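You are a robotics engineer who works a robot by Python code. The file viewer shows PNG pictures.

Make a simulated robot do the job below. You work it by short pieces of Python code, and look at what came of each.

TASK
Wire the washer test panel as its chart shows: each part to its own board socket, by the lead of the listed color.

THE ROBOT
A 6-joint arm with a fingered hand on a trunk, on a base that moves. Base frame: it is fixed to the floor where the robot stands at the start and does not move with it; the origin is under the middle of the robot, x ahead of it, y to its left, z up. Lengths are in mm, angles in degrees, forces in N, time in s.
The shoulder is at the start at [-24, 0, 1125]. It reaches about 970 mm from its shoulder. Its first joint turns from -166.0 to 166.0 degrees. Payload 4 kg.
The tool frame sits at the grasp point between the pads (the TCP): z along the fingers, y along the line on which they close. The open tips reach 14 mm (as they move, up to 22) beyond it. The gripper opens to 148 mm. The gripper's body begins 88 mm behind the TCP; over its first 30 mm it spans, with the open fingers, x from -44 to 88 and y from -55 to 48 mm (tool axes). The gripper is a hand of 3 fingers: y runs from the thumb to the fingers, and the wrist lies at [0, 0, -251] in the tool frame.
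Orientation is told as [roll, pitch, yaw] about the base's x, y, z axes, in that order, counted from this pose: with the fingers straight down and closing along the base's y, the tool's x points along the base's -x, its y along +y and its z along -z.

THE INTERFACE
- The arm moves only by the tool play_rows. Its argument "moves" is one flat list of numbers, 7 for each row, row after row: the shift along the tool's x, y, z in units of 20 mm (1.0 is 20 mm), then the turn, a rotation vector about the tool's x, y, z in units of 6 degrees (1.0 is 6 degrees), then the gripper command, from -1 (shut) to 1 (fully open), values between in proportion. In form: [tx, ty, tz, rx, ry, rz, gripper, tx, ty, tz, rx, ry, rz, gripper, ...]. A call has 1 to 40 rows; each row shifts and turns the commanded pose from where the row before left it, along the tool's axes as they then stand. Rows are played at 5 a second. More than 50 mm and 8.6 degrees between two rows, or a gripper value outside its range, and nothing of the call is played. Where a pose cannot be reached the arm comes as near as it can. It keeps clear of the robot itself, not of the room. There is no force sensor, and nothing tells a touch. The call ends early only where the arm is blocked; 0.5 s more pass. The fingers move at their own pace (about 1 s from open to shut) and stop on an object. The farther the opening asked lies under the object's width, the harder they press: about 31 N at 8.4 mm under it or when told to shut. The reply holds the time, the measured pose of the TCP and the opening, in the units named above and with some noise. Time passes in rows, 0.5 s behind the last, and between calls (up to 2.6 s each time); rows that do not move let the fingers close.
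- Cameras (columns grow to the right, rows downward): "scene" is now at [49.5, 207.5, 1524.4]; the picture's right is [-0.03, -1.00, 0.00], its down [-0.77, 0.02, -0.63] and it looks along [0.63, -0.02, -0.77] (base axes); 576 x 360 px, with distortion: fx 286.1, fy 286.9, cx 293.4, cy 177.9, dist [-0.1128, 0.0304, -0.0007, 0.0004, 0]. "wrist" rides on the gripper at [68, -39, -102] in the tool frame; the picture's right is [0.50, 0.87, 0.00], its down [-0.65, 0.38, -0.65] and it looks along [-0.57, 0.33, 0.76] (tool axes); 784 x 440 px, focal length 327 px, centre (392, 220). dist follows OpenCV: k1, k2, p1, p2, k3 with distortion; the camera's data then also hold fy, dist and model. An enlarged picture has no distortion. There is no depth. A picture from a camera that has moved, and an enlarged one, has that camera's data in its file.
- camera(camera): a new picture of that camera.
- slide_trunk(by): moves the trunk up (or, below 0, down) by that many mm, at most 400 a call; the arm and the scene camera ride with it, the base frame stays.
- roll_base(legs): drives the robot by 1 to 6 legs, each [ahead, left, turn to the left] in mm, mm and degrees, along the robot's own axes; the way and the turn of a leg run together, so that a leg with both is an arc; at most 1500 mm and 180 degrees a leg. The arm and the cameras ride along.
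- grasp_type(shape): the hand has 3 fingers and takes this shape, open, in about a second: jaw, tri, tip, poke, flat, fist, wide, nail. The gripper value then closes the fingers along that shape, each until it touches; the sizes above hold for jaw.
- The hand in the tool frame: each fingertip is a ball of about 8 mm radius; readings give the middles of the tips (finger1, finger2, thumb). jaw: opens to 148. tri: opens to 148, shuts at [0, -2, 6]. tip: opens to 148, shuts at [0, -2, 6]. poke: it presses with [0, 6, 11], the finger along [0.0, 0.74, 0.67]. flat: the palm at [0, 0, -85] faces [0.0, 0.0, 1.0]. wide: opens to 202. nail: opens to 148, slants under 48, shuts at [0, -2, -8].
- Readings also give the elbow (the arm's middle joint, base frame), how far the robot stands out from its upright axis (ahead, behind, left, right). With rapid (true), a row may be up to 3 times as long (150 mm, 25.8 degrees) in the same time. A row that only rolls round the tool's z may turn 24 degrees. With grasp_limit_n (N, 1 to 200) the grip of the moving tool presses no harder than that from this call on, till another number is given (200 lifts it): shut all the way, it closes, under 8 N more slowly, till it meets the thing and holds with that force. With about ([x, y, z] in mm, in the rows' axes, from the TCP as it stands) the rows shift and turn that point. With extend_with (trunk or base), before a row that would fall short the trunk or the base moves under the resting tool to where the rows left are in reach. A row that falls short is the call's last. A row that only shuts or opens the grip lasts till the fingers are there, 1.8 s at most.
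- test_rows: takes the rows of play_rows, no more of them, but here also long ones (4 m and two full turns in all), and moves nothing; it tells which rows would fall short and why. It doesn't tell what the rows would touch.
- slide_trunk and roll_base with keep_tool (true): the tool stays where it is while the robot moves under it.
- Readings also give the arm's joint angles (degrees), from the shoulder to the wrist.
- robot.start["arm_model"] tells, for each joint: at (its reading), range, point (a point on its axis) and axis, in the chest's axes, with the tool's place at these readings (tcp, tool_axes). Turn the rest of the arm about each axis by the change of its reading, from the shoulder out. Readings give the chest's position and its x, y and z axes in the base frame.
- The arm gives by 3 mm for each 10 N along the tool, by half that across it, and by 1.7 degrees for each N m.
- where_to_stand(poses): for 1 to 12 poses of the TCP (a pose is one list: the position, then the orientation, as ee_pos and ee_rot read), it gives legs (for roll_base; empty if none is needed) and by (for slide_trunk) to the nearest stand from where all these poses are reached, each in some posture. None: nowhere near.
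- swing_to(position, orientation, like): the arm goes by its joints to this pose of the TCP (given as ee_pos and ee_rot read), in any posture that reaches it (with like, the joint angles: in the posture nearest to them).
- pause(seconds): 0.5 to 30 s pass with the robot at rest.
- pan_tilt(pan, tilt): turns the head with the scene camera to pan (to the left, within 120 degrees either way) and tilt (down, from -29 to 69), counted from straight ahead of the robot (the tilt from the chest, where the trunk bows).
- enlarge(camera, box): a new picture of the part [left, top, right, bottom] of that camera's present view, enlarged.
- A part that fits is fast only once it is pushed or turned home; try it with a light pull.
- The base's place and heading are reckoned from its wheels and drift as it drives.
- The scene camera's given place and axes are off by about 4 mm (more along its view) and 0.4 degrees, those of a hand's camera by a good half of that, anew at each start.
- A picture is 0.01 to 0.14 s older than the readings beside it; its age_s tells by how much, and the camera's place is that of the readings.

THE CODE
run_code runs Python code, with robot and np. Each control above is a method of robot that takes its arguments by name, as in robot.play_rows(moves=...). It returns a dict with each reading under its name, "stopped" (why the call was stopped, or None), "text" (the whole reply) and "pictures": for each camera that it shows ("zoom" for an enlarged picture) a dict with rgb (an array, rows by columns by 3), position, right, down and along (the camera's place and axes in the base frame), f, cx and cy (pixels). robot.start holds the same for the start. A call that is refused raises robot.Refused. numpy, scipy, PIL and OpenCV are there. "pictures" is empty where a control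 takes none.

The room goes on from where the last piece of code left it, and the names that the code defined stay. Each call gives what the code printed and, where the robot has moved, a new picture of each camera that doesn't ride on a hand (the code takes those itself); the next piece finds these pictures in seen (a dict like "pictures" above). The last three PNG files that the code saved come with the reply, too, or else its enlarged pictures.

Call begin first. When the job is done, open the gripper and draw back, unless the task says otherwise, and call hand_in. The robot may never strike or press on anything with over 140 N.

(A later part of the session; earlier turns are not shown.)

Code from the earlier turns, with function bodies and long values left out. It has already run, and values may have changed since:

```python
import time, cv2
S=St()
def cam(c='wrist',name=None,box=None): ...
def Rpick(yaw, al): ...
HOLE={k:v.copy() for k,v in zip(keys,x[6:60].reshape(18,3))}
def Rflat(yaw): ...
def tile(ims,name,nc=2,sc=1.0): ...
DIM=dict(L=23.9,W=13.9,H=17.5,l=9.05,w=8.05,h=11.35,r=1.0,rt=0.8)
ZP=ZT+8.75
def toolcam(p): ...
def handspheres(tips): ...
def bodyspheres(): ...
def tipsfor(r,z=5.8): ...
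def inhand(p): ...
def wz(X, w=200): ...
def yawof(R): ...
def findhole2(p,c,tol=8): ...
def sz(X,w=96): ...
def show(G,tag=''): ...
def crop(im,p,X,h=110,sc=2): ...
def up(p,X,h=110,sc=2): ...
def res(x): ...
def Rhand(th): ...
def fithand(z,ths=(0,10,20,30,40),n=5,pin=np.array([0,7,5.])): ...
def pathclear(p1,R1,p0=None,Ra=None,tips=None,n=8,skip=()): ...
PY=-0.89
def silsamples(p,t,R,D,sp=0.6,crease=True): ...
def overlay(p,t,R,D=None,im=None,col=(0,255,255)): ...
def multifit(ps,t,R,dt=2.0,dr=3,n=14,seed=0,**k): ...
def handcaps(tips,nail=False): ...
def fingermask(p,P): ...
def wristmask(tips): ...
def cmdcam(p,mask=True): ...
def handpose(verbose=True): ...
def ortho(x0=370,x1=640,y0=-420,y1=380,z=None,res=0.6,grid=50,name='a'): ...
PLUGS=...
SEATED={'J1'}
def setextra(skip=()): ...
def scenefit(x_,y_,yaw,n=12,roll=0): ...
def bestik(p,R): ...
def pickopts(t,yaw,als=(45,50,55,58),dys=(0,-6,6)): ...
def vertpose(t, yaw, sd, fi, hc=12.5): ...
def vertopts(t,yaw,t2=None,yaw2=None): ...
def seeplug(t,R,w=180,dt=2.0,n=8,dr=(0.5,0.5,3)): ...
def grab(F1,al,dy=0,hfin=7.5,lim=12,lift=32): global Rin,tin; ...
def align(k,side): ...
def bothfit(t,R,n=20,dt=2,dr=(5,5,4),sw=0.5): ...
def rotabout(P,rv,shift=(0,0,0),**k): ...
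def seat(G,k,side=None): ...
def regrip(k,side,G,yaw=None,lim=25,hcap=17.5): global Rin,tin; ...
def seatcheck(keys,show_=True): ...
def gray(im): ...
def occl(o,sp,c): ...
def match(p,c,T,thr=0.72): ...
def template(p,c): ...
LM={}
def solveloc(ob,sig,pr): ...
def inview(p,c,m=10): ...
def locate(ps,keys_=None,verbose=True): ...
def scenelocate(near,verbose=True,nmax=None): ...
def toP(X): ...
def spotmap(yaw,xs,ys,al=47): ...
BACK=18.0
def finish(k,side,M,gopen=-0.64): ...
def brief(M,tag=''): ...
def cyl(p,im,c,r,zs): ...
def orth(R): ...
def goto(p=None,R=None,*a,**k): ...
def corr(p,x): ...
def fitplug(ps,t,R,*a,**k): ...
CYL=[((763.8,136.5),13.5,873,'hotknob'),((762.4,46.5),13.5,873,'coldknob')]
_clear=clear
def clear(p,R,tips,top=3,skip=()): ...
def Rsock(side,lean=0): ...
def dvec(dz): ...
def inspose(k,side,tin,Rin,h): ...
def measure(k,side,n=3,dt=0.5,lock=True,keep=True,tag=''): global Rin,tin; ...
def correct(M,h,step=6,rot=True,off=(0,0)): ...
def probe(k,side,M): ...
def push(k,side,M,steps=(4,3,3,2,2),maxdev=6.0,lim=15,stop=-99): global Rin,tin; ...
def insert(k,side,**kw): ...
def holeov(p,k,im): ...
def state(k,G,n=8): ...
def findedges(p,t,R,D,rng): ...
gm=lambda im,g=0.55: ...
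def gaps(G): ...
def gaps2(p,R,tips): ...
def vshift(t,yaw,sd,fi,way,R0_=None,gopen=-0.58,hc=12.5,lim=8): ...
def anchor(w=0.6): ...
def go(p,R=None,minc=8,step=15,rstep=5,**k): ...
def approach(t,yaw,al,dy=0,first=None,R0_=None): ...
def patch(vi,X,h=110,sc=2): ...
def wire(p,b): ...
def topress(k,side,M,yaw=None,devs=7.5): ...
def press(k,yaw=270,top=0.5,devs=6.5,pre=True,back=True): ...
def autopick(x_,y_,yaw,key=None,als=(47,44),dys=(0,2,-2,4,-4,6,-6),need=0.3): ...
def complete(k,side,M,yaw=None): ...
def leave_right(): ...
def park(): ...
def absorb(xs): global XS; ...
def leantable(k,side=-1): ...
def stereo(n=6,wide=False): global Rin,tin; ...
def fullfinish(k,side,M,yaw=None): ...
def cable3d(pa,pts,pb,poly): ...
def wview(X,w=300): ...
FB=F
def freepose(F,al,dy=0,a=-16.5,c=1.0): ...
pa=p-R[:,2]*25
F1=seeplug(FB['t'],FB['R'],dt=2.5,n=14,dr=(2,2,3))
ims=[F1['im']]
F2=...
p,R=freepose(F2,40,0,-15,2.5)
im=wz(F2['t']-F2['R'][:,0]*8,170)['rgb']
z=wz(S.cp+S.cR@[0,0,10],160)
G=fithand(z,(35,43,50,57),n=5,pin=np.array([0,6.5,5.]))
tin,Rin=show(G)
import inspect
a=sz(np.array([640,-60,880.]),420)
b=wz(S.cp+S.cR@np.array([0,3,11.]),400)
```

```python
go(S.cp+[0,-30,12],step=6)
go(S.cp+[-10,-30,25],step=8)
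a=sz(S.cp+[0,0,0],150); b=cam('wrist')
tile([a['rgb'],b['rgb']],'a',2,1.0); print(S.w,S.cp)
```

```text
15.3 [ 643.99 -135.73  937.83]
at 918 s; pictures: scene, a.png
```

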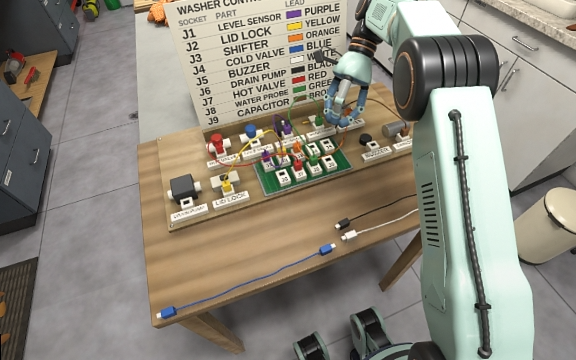

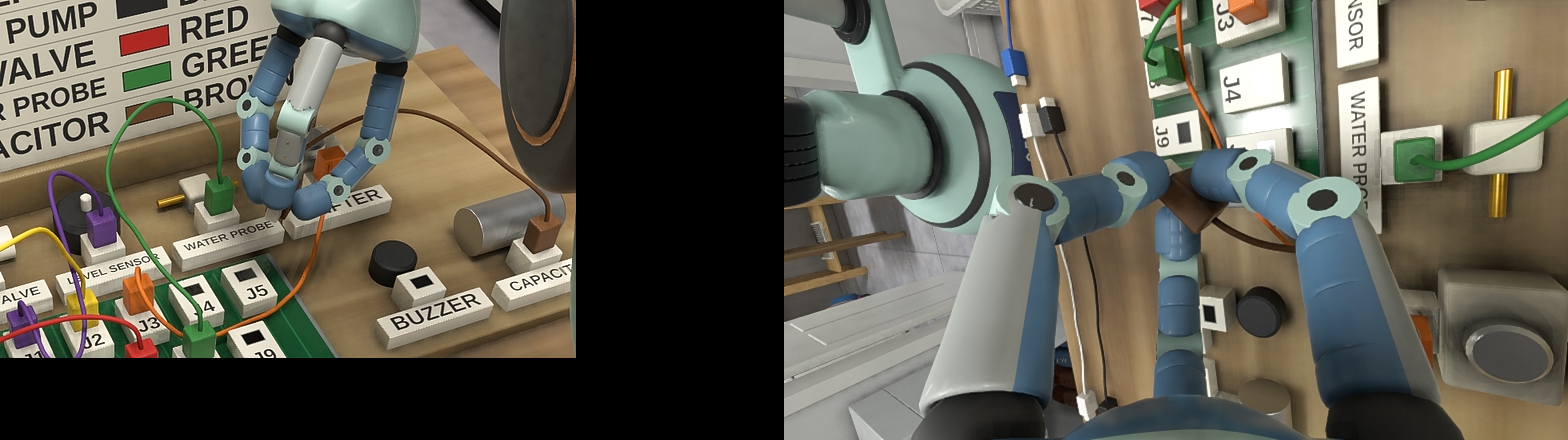

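```python
print(HOLE['cap'],PLUGS,Rin)
def laypose(x_,y_,yaw,h=0):
    R=Rflat(yaw)@Rin.T
    return np.array([x_,y_,ZP+h])-R@tin,R
print(Rflat(0))
for yw in (105,115,125):
    p,R=laypose(482,-80,yw); print(yw,p,clear(p,R,S.tips,3),np.degrees(np.arccos(-R[2,2])))
print(np.linalg.norm(HOLE['cap'][:2]-[482,-80]))
```

```text
[ 602.07 -325.71  851.79] {'bL': (400, 338, 90), 'bR': (np.float64(403.98674429716107), np.float64(-11.568420851394128), np.float64(-89.47019254600936)), 'kL': (441, -49, 95), 'kR': (445, -403, -88), 'wL': (411, -51, 90), 'wR': (408, -400, -88)} [[ 0.   -1.    0.  ]
 [-0.81 -0.   -0.58]
 [ 0.58  0.   -0.81]]
[[1. 0. 0.]
 [0. 1. 0.]
 [0. 0. 1.]]
105 [485.57 -91.72 838.42] [(-0.0, 'table', 7), (21.8, 'kL', 7), (27.2, 'panel', -36)] 35.51601882315634
115 [487.55 -90.92 838.42] [(-0.0, 'table', 7), (20.9, 'kL', 7), (23.2, 'panel', -36)] 35.51601882315634
125 [489.36 -89.79 838.42] [(-0.0, 'table', 7), (20.1, 'kL', 7), (20.7, 'panel', -36)] 35.51601882315635
273.4738730717038
at 918 s; pictures: none, as the robot has not moved
```

```python
p,R=laypose(482,-80,115)
go([560,-125,935],step=15)
go(p+[0,0,50],R,step=15,rstep=5)
go(p+[0,0,12],R,step=8,minc=3)
z=wz(S.cp+S.cR@[0,2,10],160); a=sz(S.cp,120)
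tile([z['rgb'],a['rgb']],'a',2,0.9); print(S.w,S.log[-1])
```

```text
15.2 (array([ 0.59,  0.91, -0.72]), array([-0.23, -0.01, -0.12]))
at 922 s; pictures: scene, a.png
```

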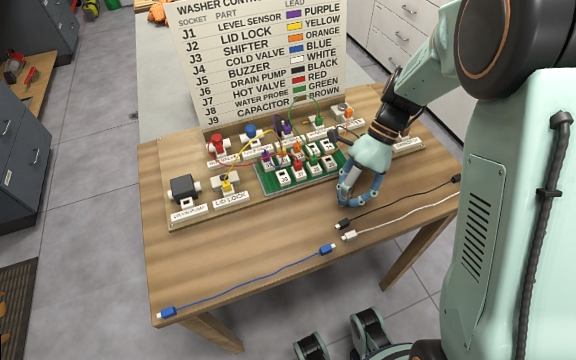

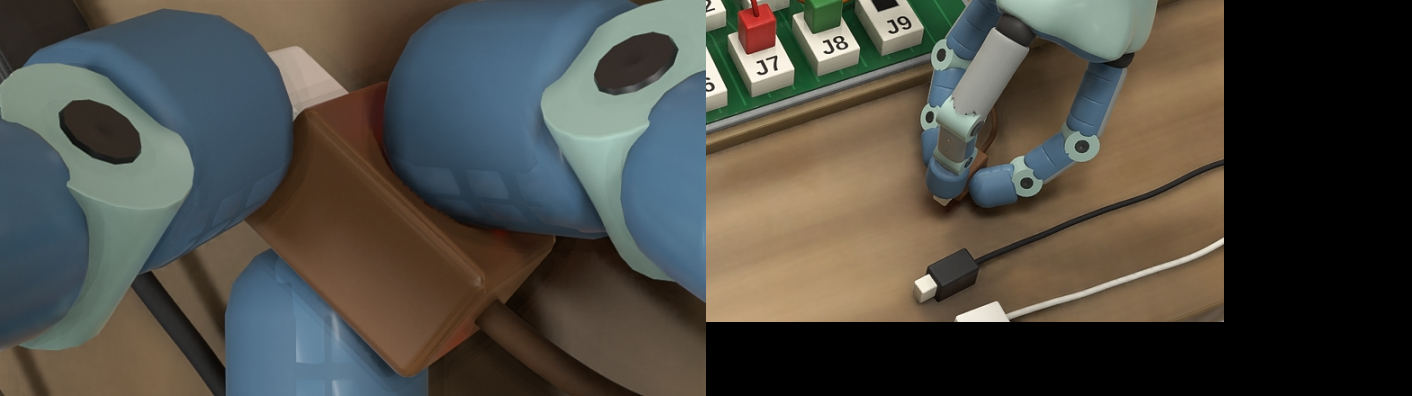

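```python
goto(p+[0,0,1.0],R,step=3); goto(g=-0.78); goto(S.cp+[0,0,3],step=3); goto(g=-0.62)
goto(S.cp-S.cR[:,2]*25+[0,0,20],step=6)
z=wz(np.array([482,-80,ZP]),260)
go(S.cp+[0,-30,70],step=15)
a=sz(np.array([490,-100,ZP]),140)
tile([z['rgb'],a['rgb']],'a',2,0.9)
```

```text
at 930 s; pictures: scene, a.png
```

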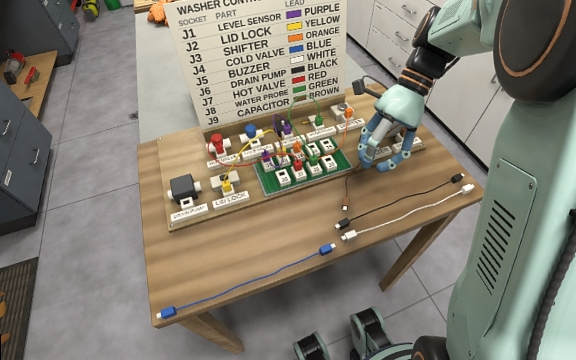

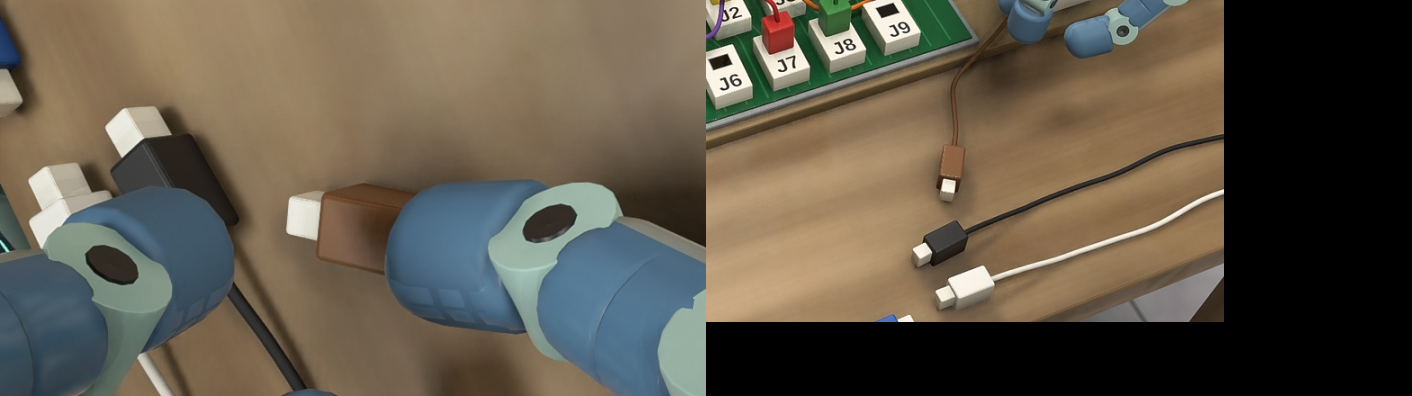

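```python
go([520,-230,1000],step=25)
o=ortho(380,760,-380,100,res=0.5)
```

```text
at 931 s; pictures: scene, a.png
```

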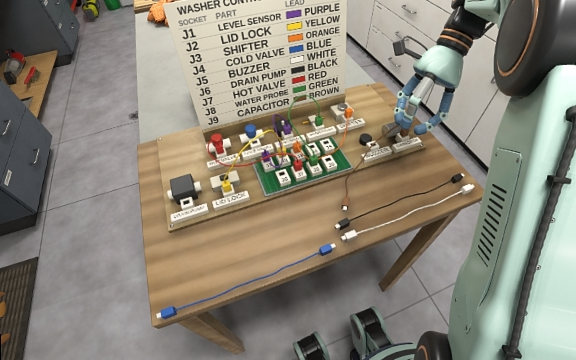

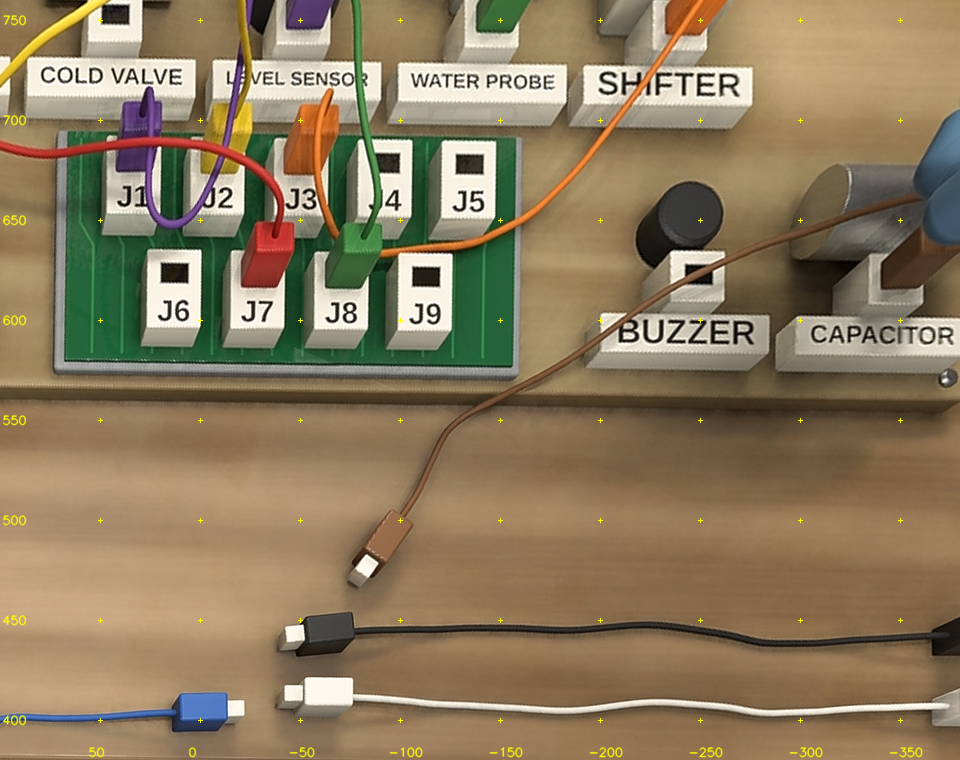

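```python
setextra(); F=scenefit(477,-84,147); pickopts(F['t'],yawof(F['R']),als=(44,47),dys=(0,-4,-8)); tile([F['im']],'a',1,0.6)
```

```text
scenefit [478.11 -83.94 826.15] [ -0.18   0.23 144.41] 86.3 165
44 0 [(9.7, 'J9', -55), (10.8, 'panel', -36), (12.2, 'board', -36)] [18. 30. 96. 15. 86. 10.]
44 -4 [(10.2, 'J9', -50), (10.8, 'panel', -36), (12.2, 'board', -36)] [19. 30. 97. 17. 85. 11.]
44 -8 [(11.0, 'panel', -36), (11.1, 'J9', -50), (12.5, 'board', -36)] [21. 29. 98. 19. 85. 13.]
47 0 [(7.1, 'J9', -55), (8.6, 'panel', -36), (10.2, 'board', -36)] [18. 32. 94. 15. 89.  9.]
47 -4 [(7.8, 'J9', -55), (8.6, 'panel', -36), (10.2, 'board', -36)] [20. 32. 95. 17. 89. 11.]
47 -8 [(8.8, 'J9', -55), (8.8, 'panel', -36), (10.6, 'board', -36)] [21. 31. 96. 20. 88. 12.]
at 931 s; pictures: a.png
```

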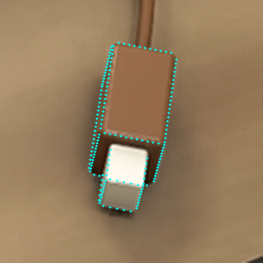

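```python
G=autopick(478.1,-83.9,144.4)
print(tin,Rin)
```

```text
scenefit [478.1  -83.93 826.15] [ -0.32   0.06 144.46] 86.5 161
grip ((7.1, 'J9', -55), 47, 0)
plug [474.78 -81.46 825.17] d [-3.32  2.47 -0.98] rpy [  0.04   0.68 144.93] 117.9 158
plug [475.25 -81.6  825.88] d [ 0.47 -0.14  0.71] rpy [ -0.01   0.75 145.02] 119.2 158
closed 13.9 [ 12.9   3.3   4.  -12.1   3.8   4.6   0.1 -15.8   5.6]
lifted 13.3 [ 12.1   4.2   4.9 -12.1   3.8   4.6  -0.2 -10.    4.3]
 inhand t [-0.69  0.17 20.24] axis [-0.01 -0.49  0.87] theta 29.2 thin [-1.    0.02  0.01] 55.1 84
[-0.69  0.17 20.24] [[-0.01 -1.   -0.02]
 [-0.49  0.02 -0.87]
 [ 0.87  0.01 -0.49]]
at 941 s; pictures: scene, a.png
```

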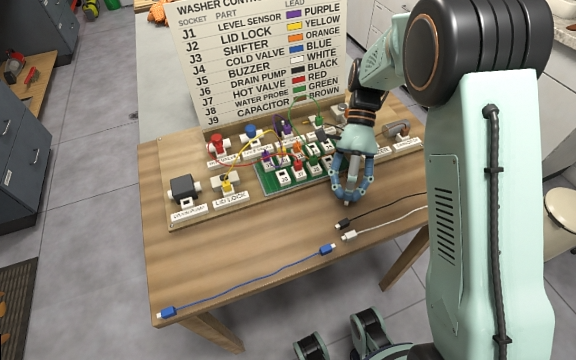

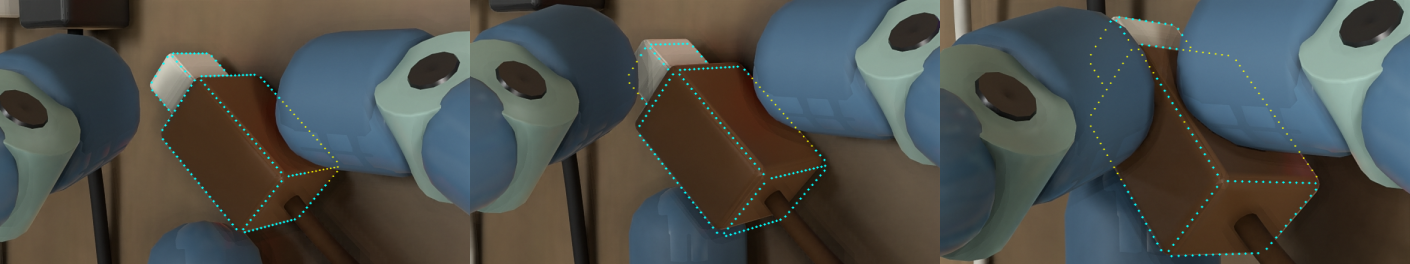

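```python
go([500,-110,905],Rpick(150,35),step=15)
go([515,-125,925],Rpick(210,30),step=15,rstep=6)
R2=Rsock(-1)@Rin.T
go([545,-125,925],R2,step=15,rstep=6)
print(S.w,S.tips.ravel())
ims=stereo()
tile(ims+[sz(S.cp+[30,-80,0],200)['rgb']],'a',3,0.7)
```

```text
12.1 [ 12.4   3.6   4.7 -11.7   3.9   4.9   0.1  -9.2   4. ]
stereo [-0.17  0.77 19.54] axis [ -2.38 -45.13  89.21] thin [-99.97   1.6   -1.86] 90.0 165 [0.02 0.03 0.02] n 4
at 948 s; pictures: scene, a.png
```

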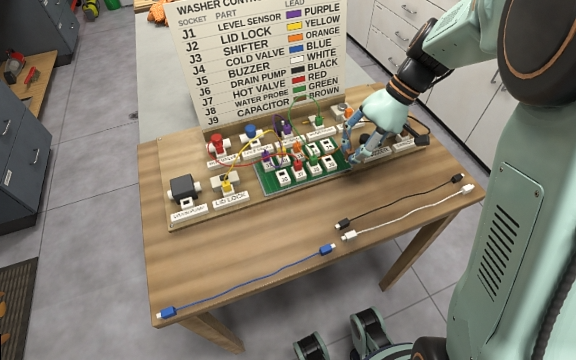

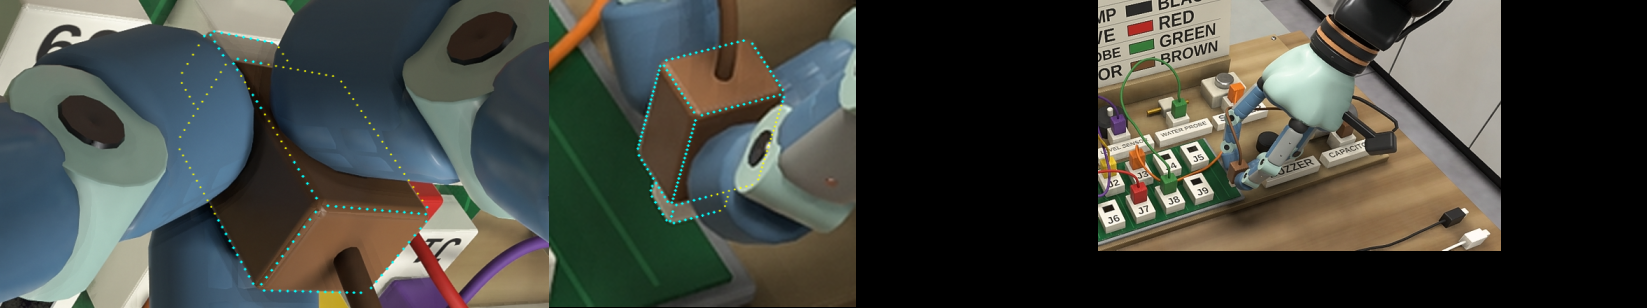

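```python
go(*inspose('J9',-1,tin,Rin,28),step=10)
pt,Rt,ok=handpose(True); print('n',S.nloc,pt-S.cp)
go(*inspose('J9',-1,tin,Rin,14),step=6,minc=2)
pt,Rt,ok=handpose(True); print('n',S.nloc,pt-S.cp)
print(list(LM.keys()),[np.round(v[0]) for v in LM.values()])
b=cam('wrist'); a=sz(HOLE['J9']+[0,0,15],96)
tile([b['rgb'],a['rgb']],'a',2,1.0)
```

```text
locate 7 [ 0.02  0.77 -0.51 -0.04 -0.1  -0.01] 0.014
n 7 [-0.19 -0.5  -0.48]
locate 6 [-0.87  0.83  0.09 -0.01 -0.15  0.11] 0.037
n 6 [-0.14 -0.11  0.07]
['J1t', 'J2t', 'J3t', 'J4t', 'J5t', 'J6t', 'J7t', 'J8t', 'J9t', 'hot-22', 'hot0', 'cold-22', 'cold0', 'cold22', 'level-22', 'level0', 'level22', 'water-22', 'water0', 'water22', 'cap0', 'cap22', 'shift-22', 'shift0', 'shift22', 'buzz-22', 'buzz0', 'buzz22', 'lid-22', 'lid0', 'lid22', 'drain-22', 'drain0', 'drain22', 'hot22'] [array([643.,  38., 851.]), array([642.,  -2., 851.]), array([641., -42., 851.]), array([641., -82., 851.]), array([ 640., -122.,  851.]), array([588.,  19., 851.]), array([588., -21., 851.]), array([587., -61., 851.]), array([ 587., -101.,  852.]), array([704., 115., 843.]), array([704., 137., 844.]), array([703.,  25., 843.]), array([703.,  47., 843.]), array([703.,  69., 844.]), array([701., -65., 844.]), array([701., -43., 844.]), array([701., -21., 844.]), array([ 700., -155.,  844.]), array([ 699., -133.,  844.]), array([ 699., -111.,  844.]), array([ 577., -326.,  844.]), array([ 577., -304.,  844.]), array([ 698., -245.,  844.]), array([ 698., -223.,  844.]), array([ 698., -201.,  844.]), array([ 578., -253.,  844.]), array([ 578., -231.,  844.]), array([ 578., -209.,  844.]), array([586., 127., 843.]), array([586., 149., 843.]), array([586., 171., 843.]), array([588., 222., 843.]), array([588., 244., 843.]), array([588., 266., 843.]), array([706.,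 159., 843.])]
at 951 s; pictures: scene, a.png
```

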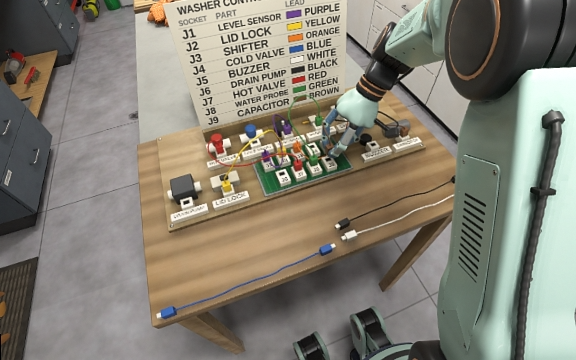

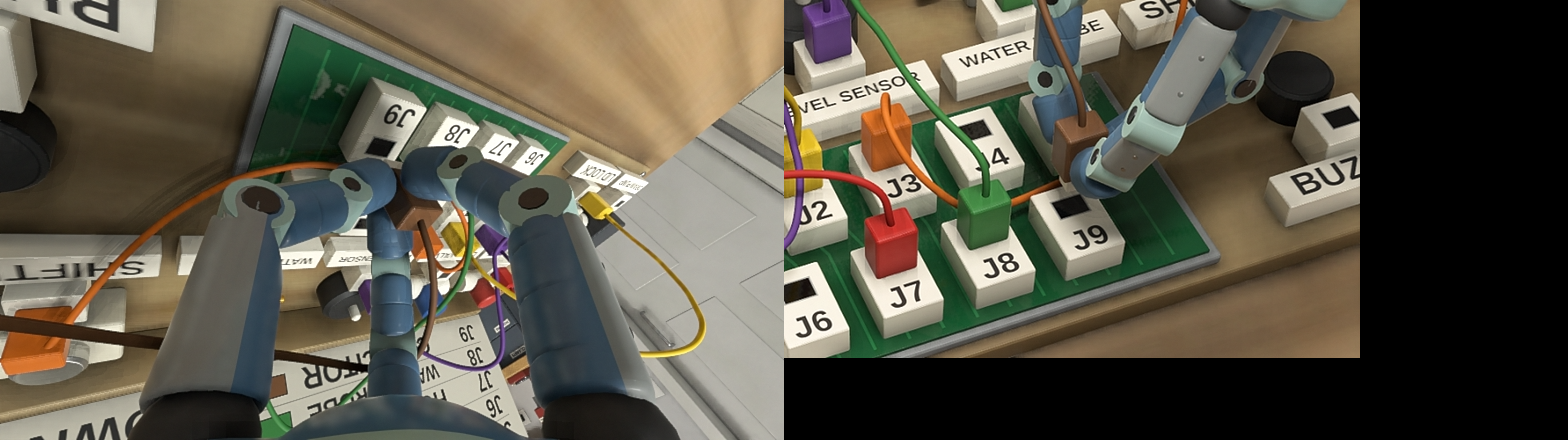

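```python
a=sz(np.array([620,-200,920.]),150); 
z=cam('wrist',None,[0,220,480,440])
tile([up(a,np.array([620,-200,920.]),200,1)['rgb'] if False else cv2.resize(a['rgb'],None,fx=1.6,fy=1.6,interpolation=cv2.INTER_CUBIC),z['rgb']],'a',2,1.0)
print(handspheres(S.tips).shape)
```

```text
(76, 4)
at 951 s; pictures: a.png
```

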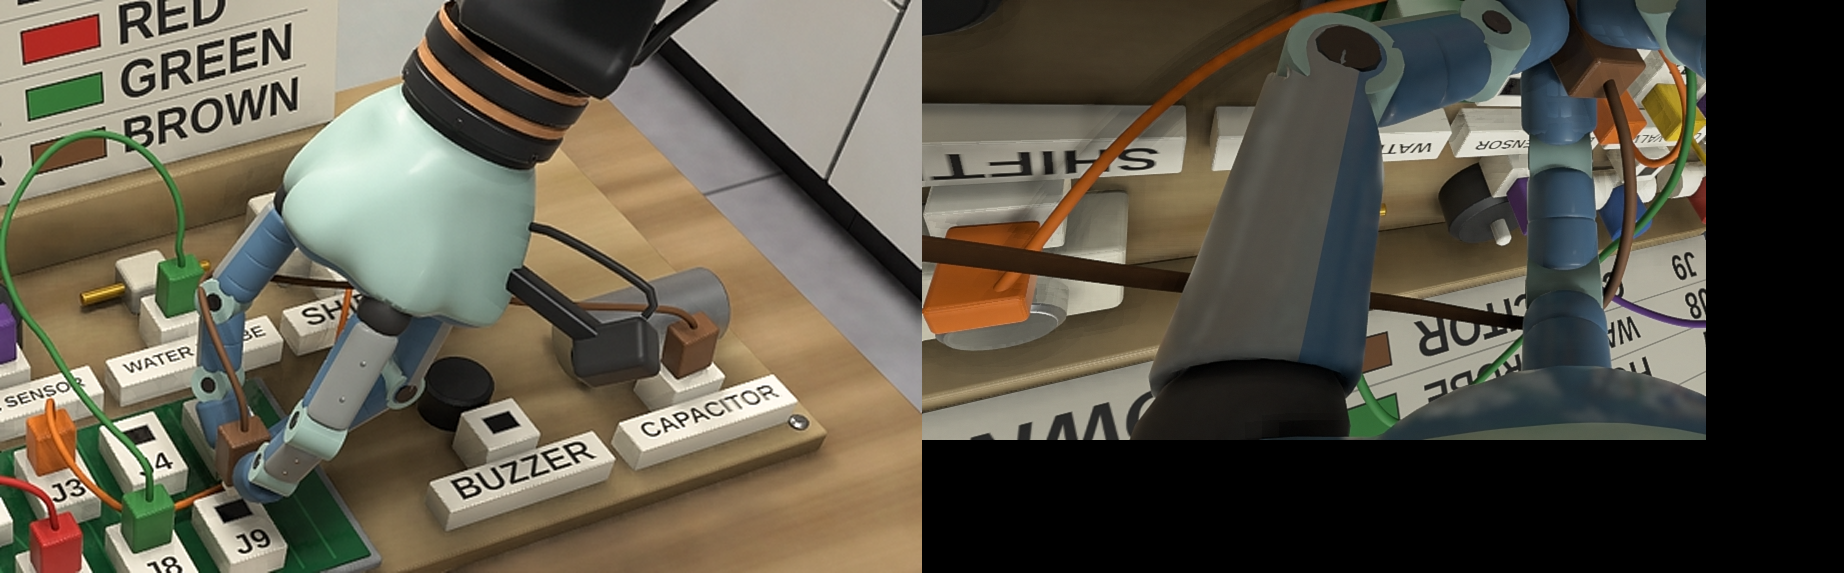

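```python
print(S.tips.ravel(),S.w)
M=insert('J9',-1,maxdev=6.5)
a=sz(np.array([620,-200,900.]),150)
tile([M['im'],cv2.resize(a['rgb'],None,fx=1.5,fy=1.5,interpolation=cv2.INTER_CUBIC)],'a',2,1.0)
print(S.tips.ravel(),S.w)
```

```text
[ 12.4   3.6   4.7 -11.7   3.9   4.9   0.1  -9.2   4. ] 12.1
 tip [ 0.7 -0.8 13.4] rot [ 0.  0. -0.] bz 0.1 q 54 n 6
 tip [-0.8  0.8  8.2] rot [ 0.  1. -0.] bz 0.2 q 54 n 3
 tip [ 0.4 -0.3  3.3] rot [ 0. -0. -0.] bz 1.0 q 58 n 1
probe tip [ 0.2  0.  -1.8] rot [ 1. -0. -0.] bz 2.0 q 39 n 1
push tip [ 1.   0.8 -3.5] rot [ 4. -3.  2.] bz 3.0 q 44 n 3
push tip [-0.2  0.9 -5.3] rot [4. 0. 1.] bz 4.2 q 49 n 3
push tip [-0.1  1.1 -7.6] rot [4. 1. 1.] bz 4.6 q 44 n 3
push tip [-0.1  1.  -8.1] rot [4. 0. 1.] bz 5.8 q 46 n 3
home dev 4.8 slip [ 0.24  2.76 -0.95]
[ 11.6   4.6   4.8 -11.6   5.3   4.5  -0.6  -7.1   2.4] 12.2
at 957 s; pictures: scene, a.png
```

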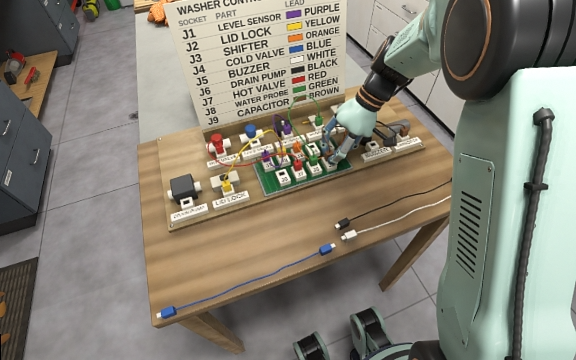

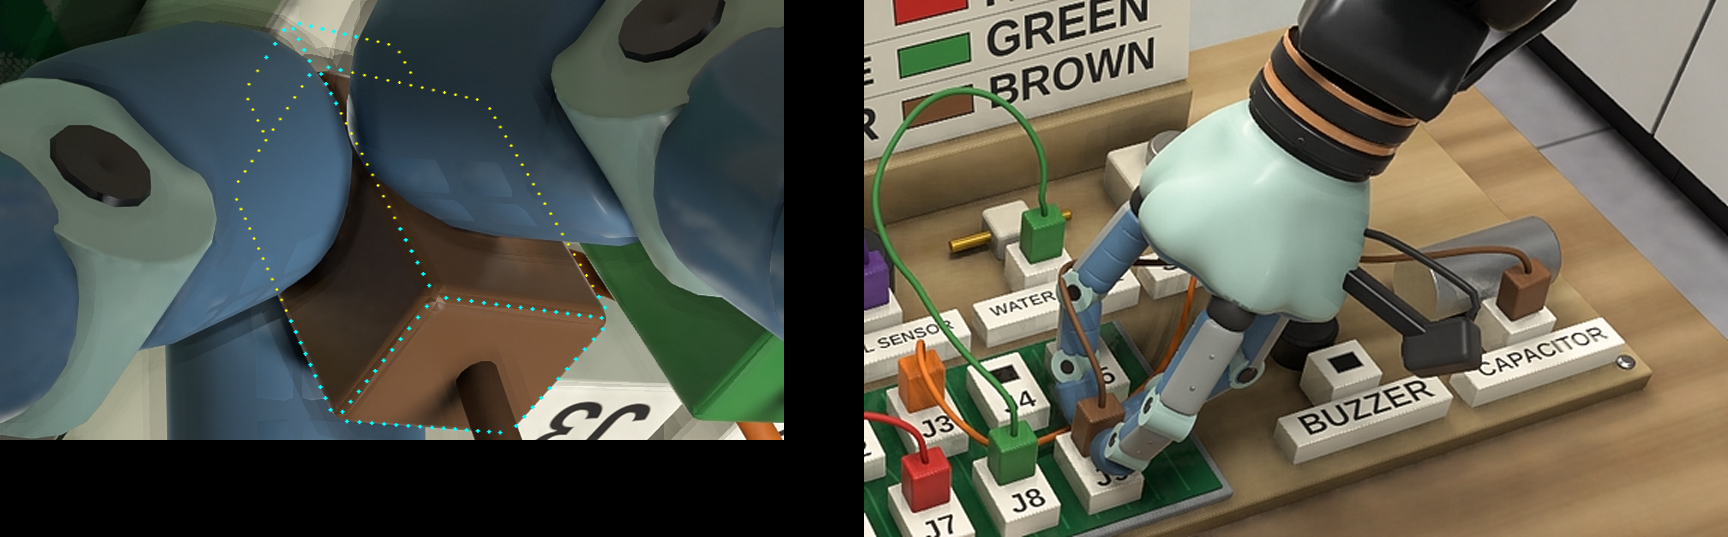

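```python
G=bothfit(HOLE['J9']+[0,0,0.8],Rsock(-1),n=10,dt=0.8,dr=(2,2,2),sw=0.8); seat(G,'J9'); ims=G['ims']
goto(S.cp+[0,0,M['dev']],step=2,quiet=True); pa,_,_=handpose(False); print('rel',pa-S.cp,S.log[-1])
goto(S.cp+[0,0,2.0],step=1.5,quiet=True); pb,_,_=handpose(False); print('pull',pb-S.cp,pb-pa,S.log[-1],S.nloc)
G=bothfit(HOLE['J9']+[0,0,0.8],Rsock(-1),n=10,dt=0.8,dr=(2,2,2),sw=0.8); seat(G,'J9')
goto(S.cp+[0,0,-2.0],step=1.5,quiet=True)
tile(ims+G['ims'],'a',4,0.55)
```

```text
J9 seat [ 0.47 -0.19  1.19] [ 3.16 -2.36  0.28] 83.3 148
rel [-0.54 -0.98  1.35] (array([0.19, 0.8 , 0.83]), array([ 0.14,  0.01, -0.08]))
pull [-0.39 -0.41  0.28] [0.16 0.57 0.94] (array([-0.95,  0.55,  0.03]), array([ 0.04,  0.11, -0.08])) 3
J9 seat [0.63 0.05 1.23] [ 1.51 -2.54  0.94] 86.8 147
at 959 s; pictures: scene, a.png
```

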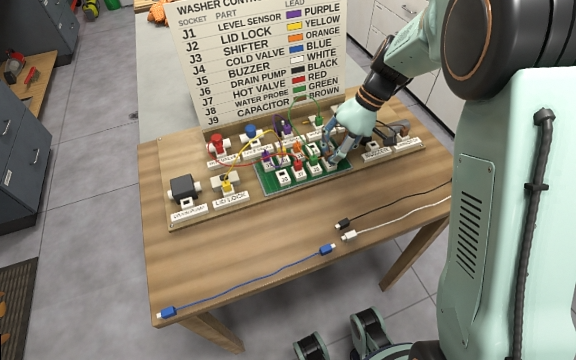

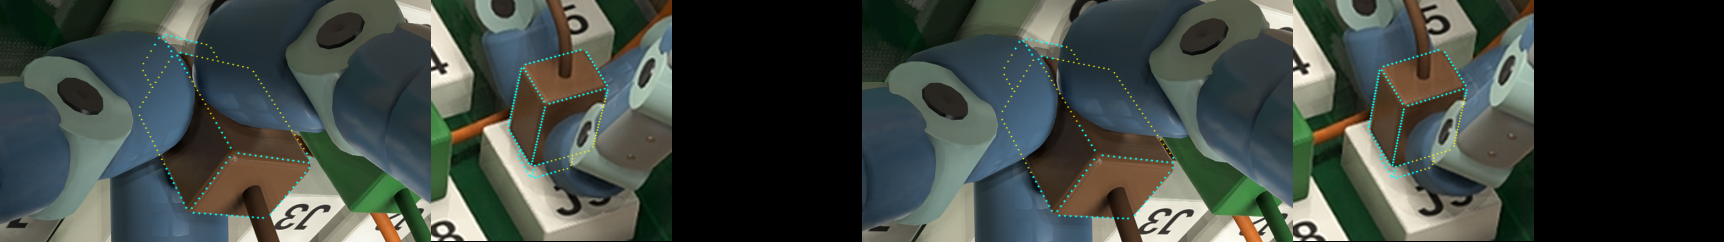

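```python
goto(S.cp+[0,0,0.8],g=-0.76,quiet=True); print(S.w)
goto(S.cp+[0,-6,1.5],step=3,quiet=True); goto(S.cp+[0,-24,5],step=5,quiet=True)
a=sz(np.array([620,-170,900.]),150)
print(pathclear(S.cp+[-70,-5,12],S.cR))
tile([cv2.resize(a['rgb'],None,fx=1.5,fy=1.5,interpolation=cv2.INTER_CUBIC),cam('wrist')['rgb']],'a',2,1.0)
```

```text
17.9
((16.0, 'J9', 7), 'minj5', 66, 'err', 0, 'qend', array([  31.,   14.,  108.,   32.,   66., -138.]))
at 962 s; pictures: scene, a.png
```

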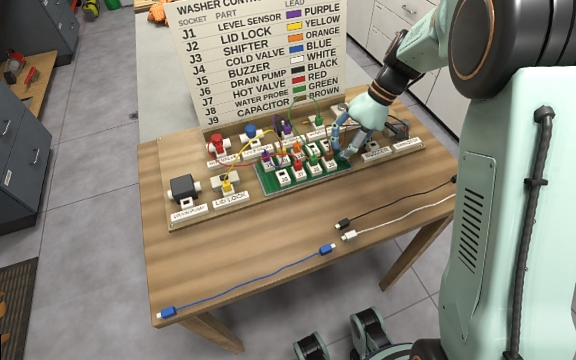

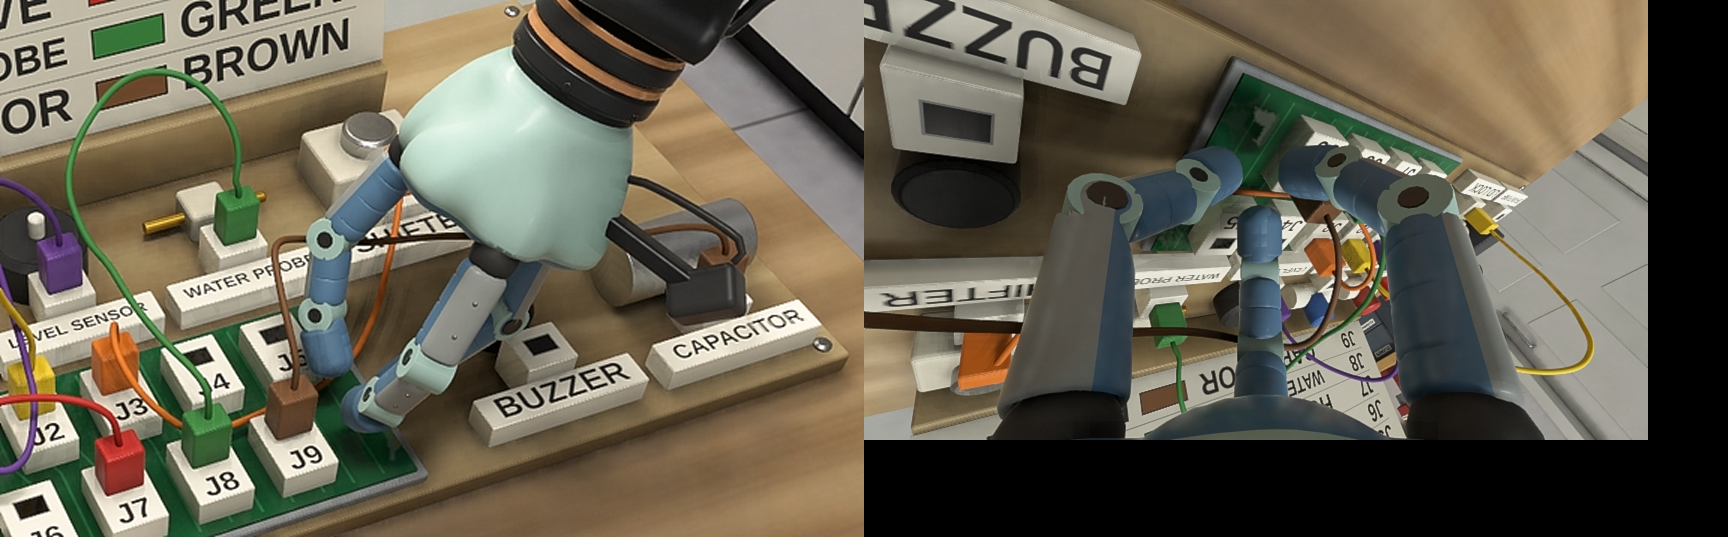

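```python
SEATED.add('J9'); setextra()
go(S.cp+[-45,-6,8],step=8,minc=3); go(S.cp+[-45,0,10],step=10); go(S.cp+[-20,-20,80],step=20)
park()
ims=seatcheck(['J9','cap','J8','J7'])
a=sz(np.array([620,-170,900.]),150)
tile([cv2.resize(a['rgb'],None,fx=1.3,fy=1.3,interpolation=cv2.INTER_CUBIC)]+ims,'a',5,1.0)
```

```text
J9 seat [0.01 0.01 1.84] [ 0.93 -1.3   0.99] 69.0 141
cap seat [0.03 0.02 0.64] [-8.73  0.64  0.88] 49.0 114
J8 seat [-0.01 -0.01  0.68] [ 0.08 -2.85  0.74] 74.3 141
J7 seat [-0.01 -0.03  0.57] [-0.38 -3.41  0.86] 76.7 143
at 968 s; pictures: scene
```

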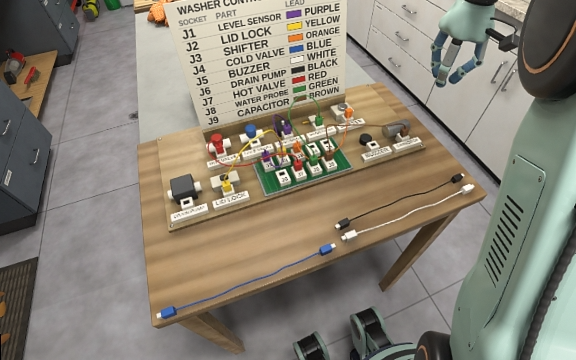

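```python
tile([cv2.resize(a['rgb'],None,fx=1.5,fy=1.5,interpolation=cv2.INTER_CUBIC),np.vstack([np.hstack([cv2.resize(i,(270,268)) for i in ims[:2]]),np.hstack([cv2.resize(i,(270,268)) for i in ims[2:]])])],'b',2,1.0)
```

```text
at 968 s; pictures: b.png
```

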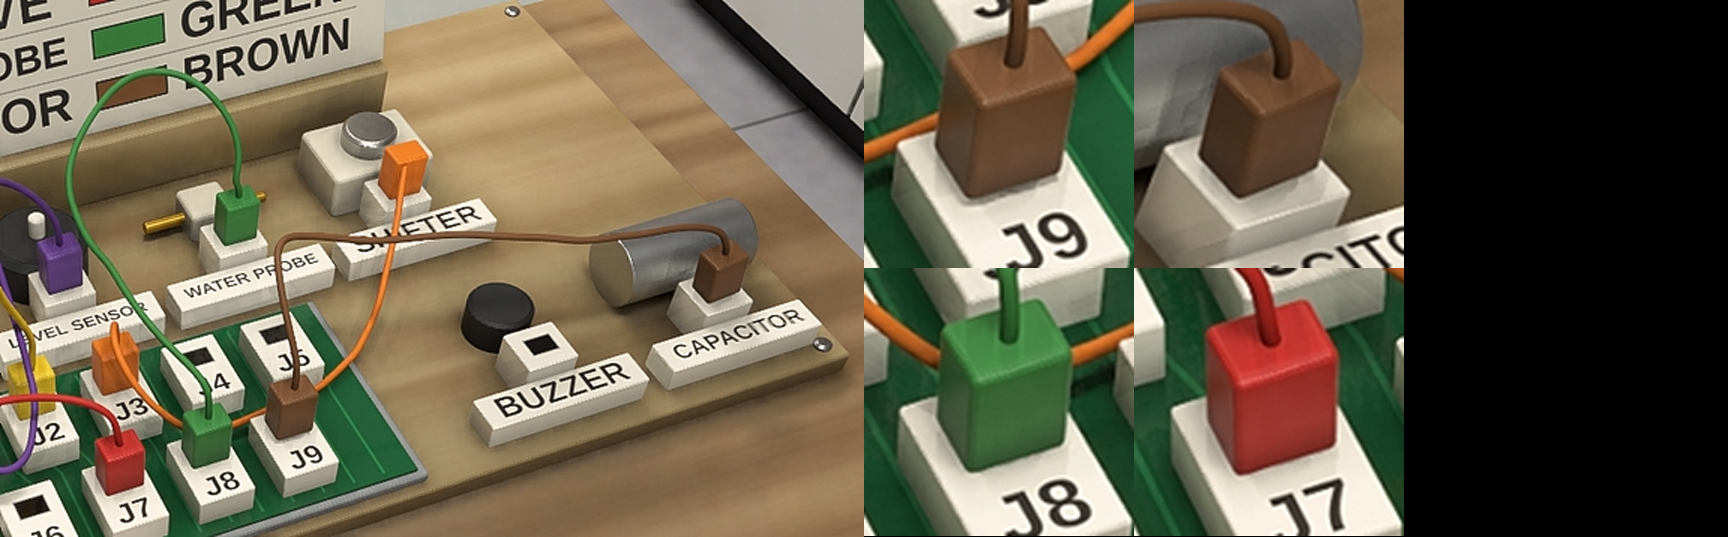

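```python
k='J9'; R=Rpick(180+PY,0); zc=851.45+DIM['L']+9.5+7.3; p=np.r_[HOLE[k][:2],zc+1.5]
goto(g=-0.6); print(clear(p+[0,0,6],R,S.tips,3))
go(p+[-70,-10,40],R,step=25,rstep=7); go(p+[-45,0,8],R,step=12); go(p+[0,0,7],R,step=6,minc=2)
z=cam('wrist'); a=sz(HOLE[k]+[0,0,35],110); tile([z['rgb'],a['rgb']],'a',2,1.0)
```

```text
[(6.6, 'PJ8', 8), (9.4, 'PJ9', 8), (29.9, 'J8', 8)]
at 975 s; pictures: scene, a.png
```

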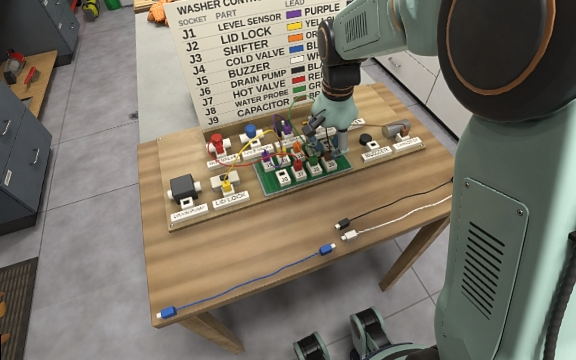

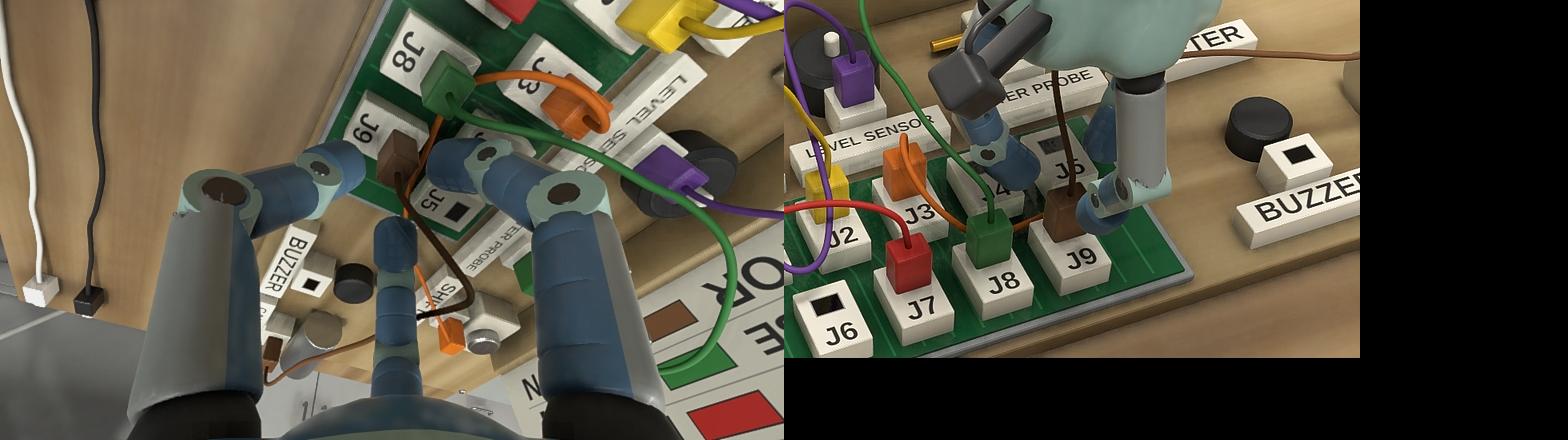

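```python
ims=press('J9',180,top=1.5,devs=7,pre=False,back=False)
go(S.cp+[-50,0,6],step=10,minc=3); go(S.cp+[-30,-10,50],step=20)
tile(ims,'a',3,0.6)
```

```text
press (height,dev) [(1.9, 2.4), (1.1, 4.6), (0.8, 7.3)] w 5.9
J9 seat [0.01 0.53 0.34] [0.12 0.56 1.46] 136.6 198
at 985 s; pictures: scene, a.png
```

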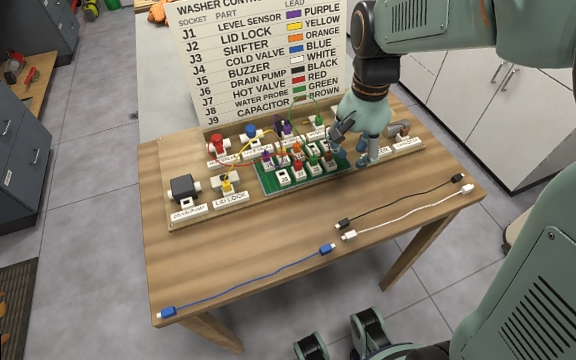

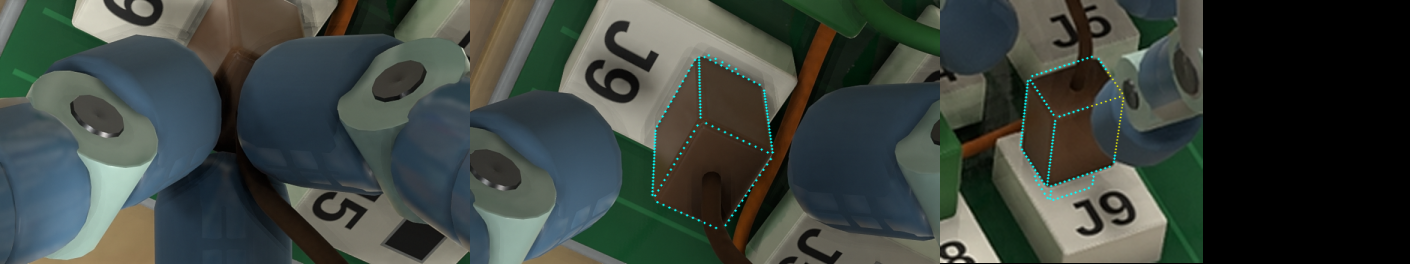

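```python
park()
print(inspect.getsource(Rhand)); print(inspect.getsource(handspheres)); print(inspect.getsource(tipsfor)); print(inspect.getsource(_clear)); print(CYL); print(DIM,BACK,PY)
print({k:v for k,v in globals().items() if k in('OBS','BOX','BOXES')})
```

```text
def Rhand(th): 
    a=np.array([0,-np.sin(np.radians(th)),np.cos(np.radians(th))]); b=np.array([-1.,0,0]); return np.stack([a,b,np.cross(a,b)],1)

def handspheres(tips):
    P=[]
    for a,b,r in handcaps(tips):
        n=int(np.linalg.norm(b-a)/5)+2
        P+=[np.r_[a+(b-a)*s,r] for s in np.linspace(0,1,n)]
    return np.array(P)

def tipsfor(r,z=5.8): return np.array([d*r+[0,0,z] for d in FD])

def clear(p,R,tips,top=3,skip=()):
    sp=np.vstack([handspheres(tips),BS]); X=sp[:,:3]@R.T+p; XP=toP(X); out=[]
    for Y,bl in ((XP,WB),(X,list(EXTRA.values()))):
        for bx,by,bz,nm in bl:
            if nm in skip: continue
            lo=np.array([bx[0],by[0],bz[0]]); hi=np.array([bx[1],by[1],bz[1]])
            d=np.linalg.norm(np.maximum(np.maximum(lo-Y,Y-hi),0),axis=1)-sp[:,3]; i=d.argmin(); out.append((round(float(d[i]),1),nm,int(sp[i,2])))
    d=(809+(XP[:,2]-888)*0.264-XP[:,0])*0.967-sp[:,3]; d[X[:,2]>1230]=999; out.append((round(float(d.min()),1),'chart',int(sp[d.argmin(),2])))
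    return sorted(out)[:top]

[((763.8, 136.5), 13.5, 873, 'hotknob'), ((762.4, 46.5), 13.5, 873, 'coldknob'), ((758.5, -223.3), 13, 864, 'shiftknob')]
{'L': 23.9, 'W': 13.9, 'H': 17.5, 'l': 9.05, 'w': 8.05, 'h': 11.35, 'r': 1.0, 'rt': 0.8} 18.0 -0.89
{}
at 987 s; pictures: scene
```

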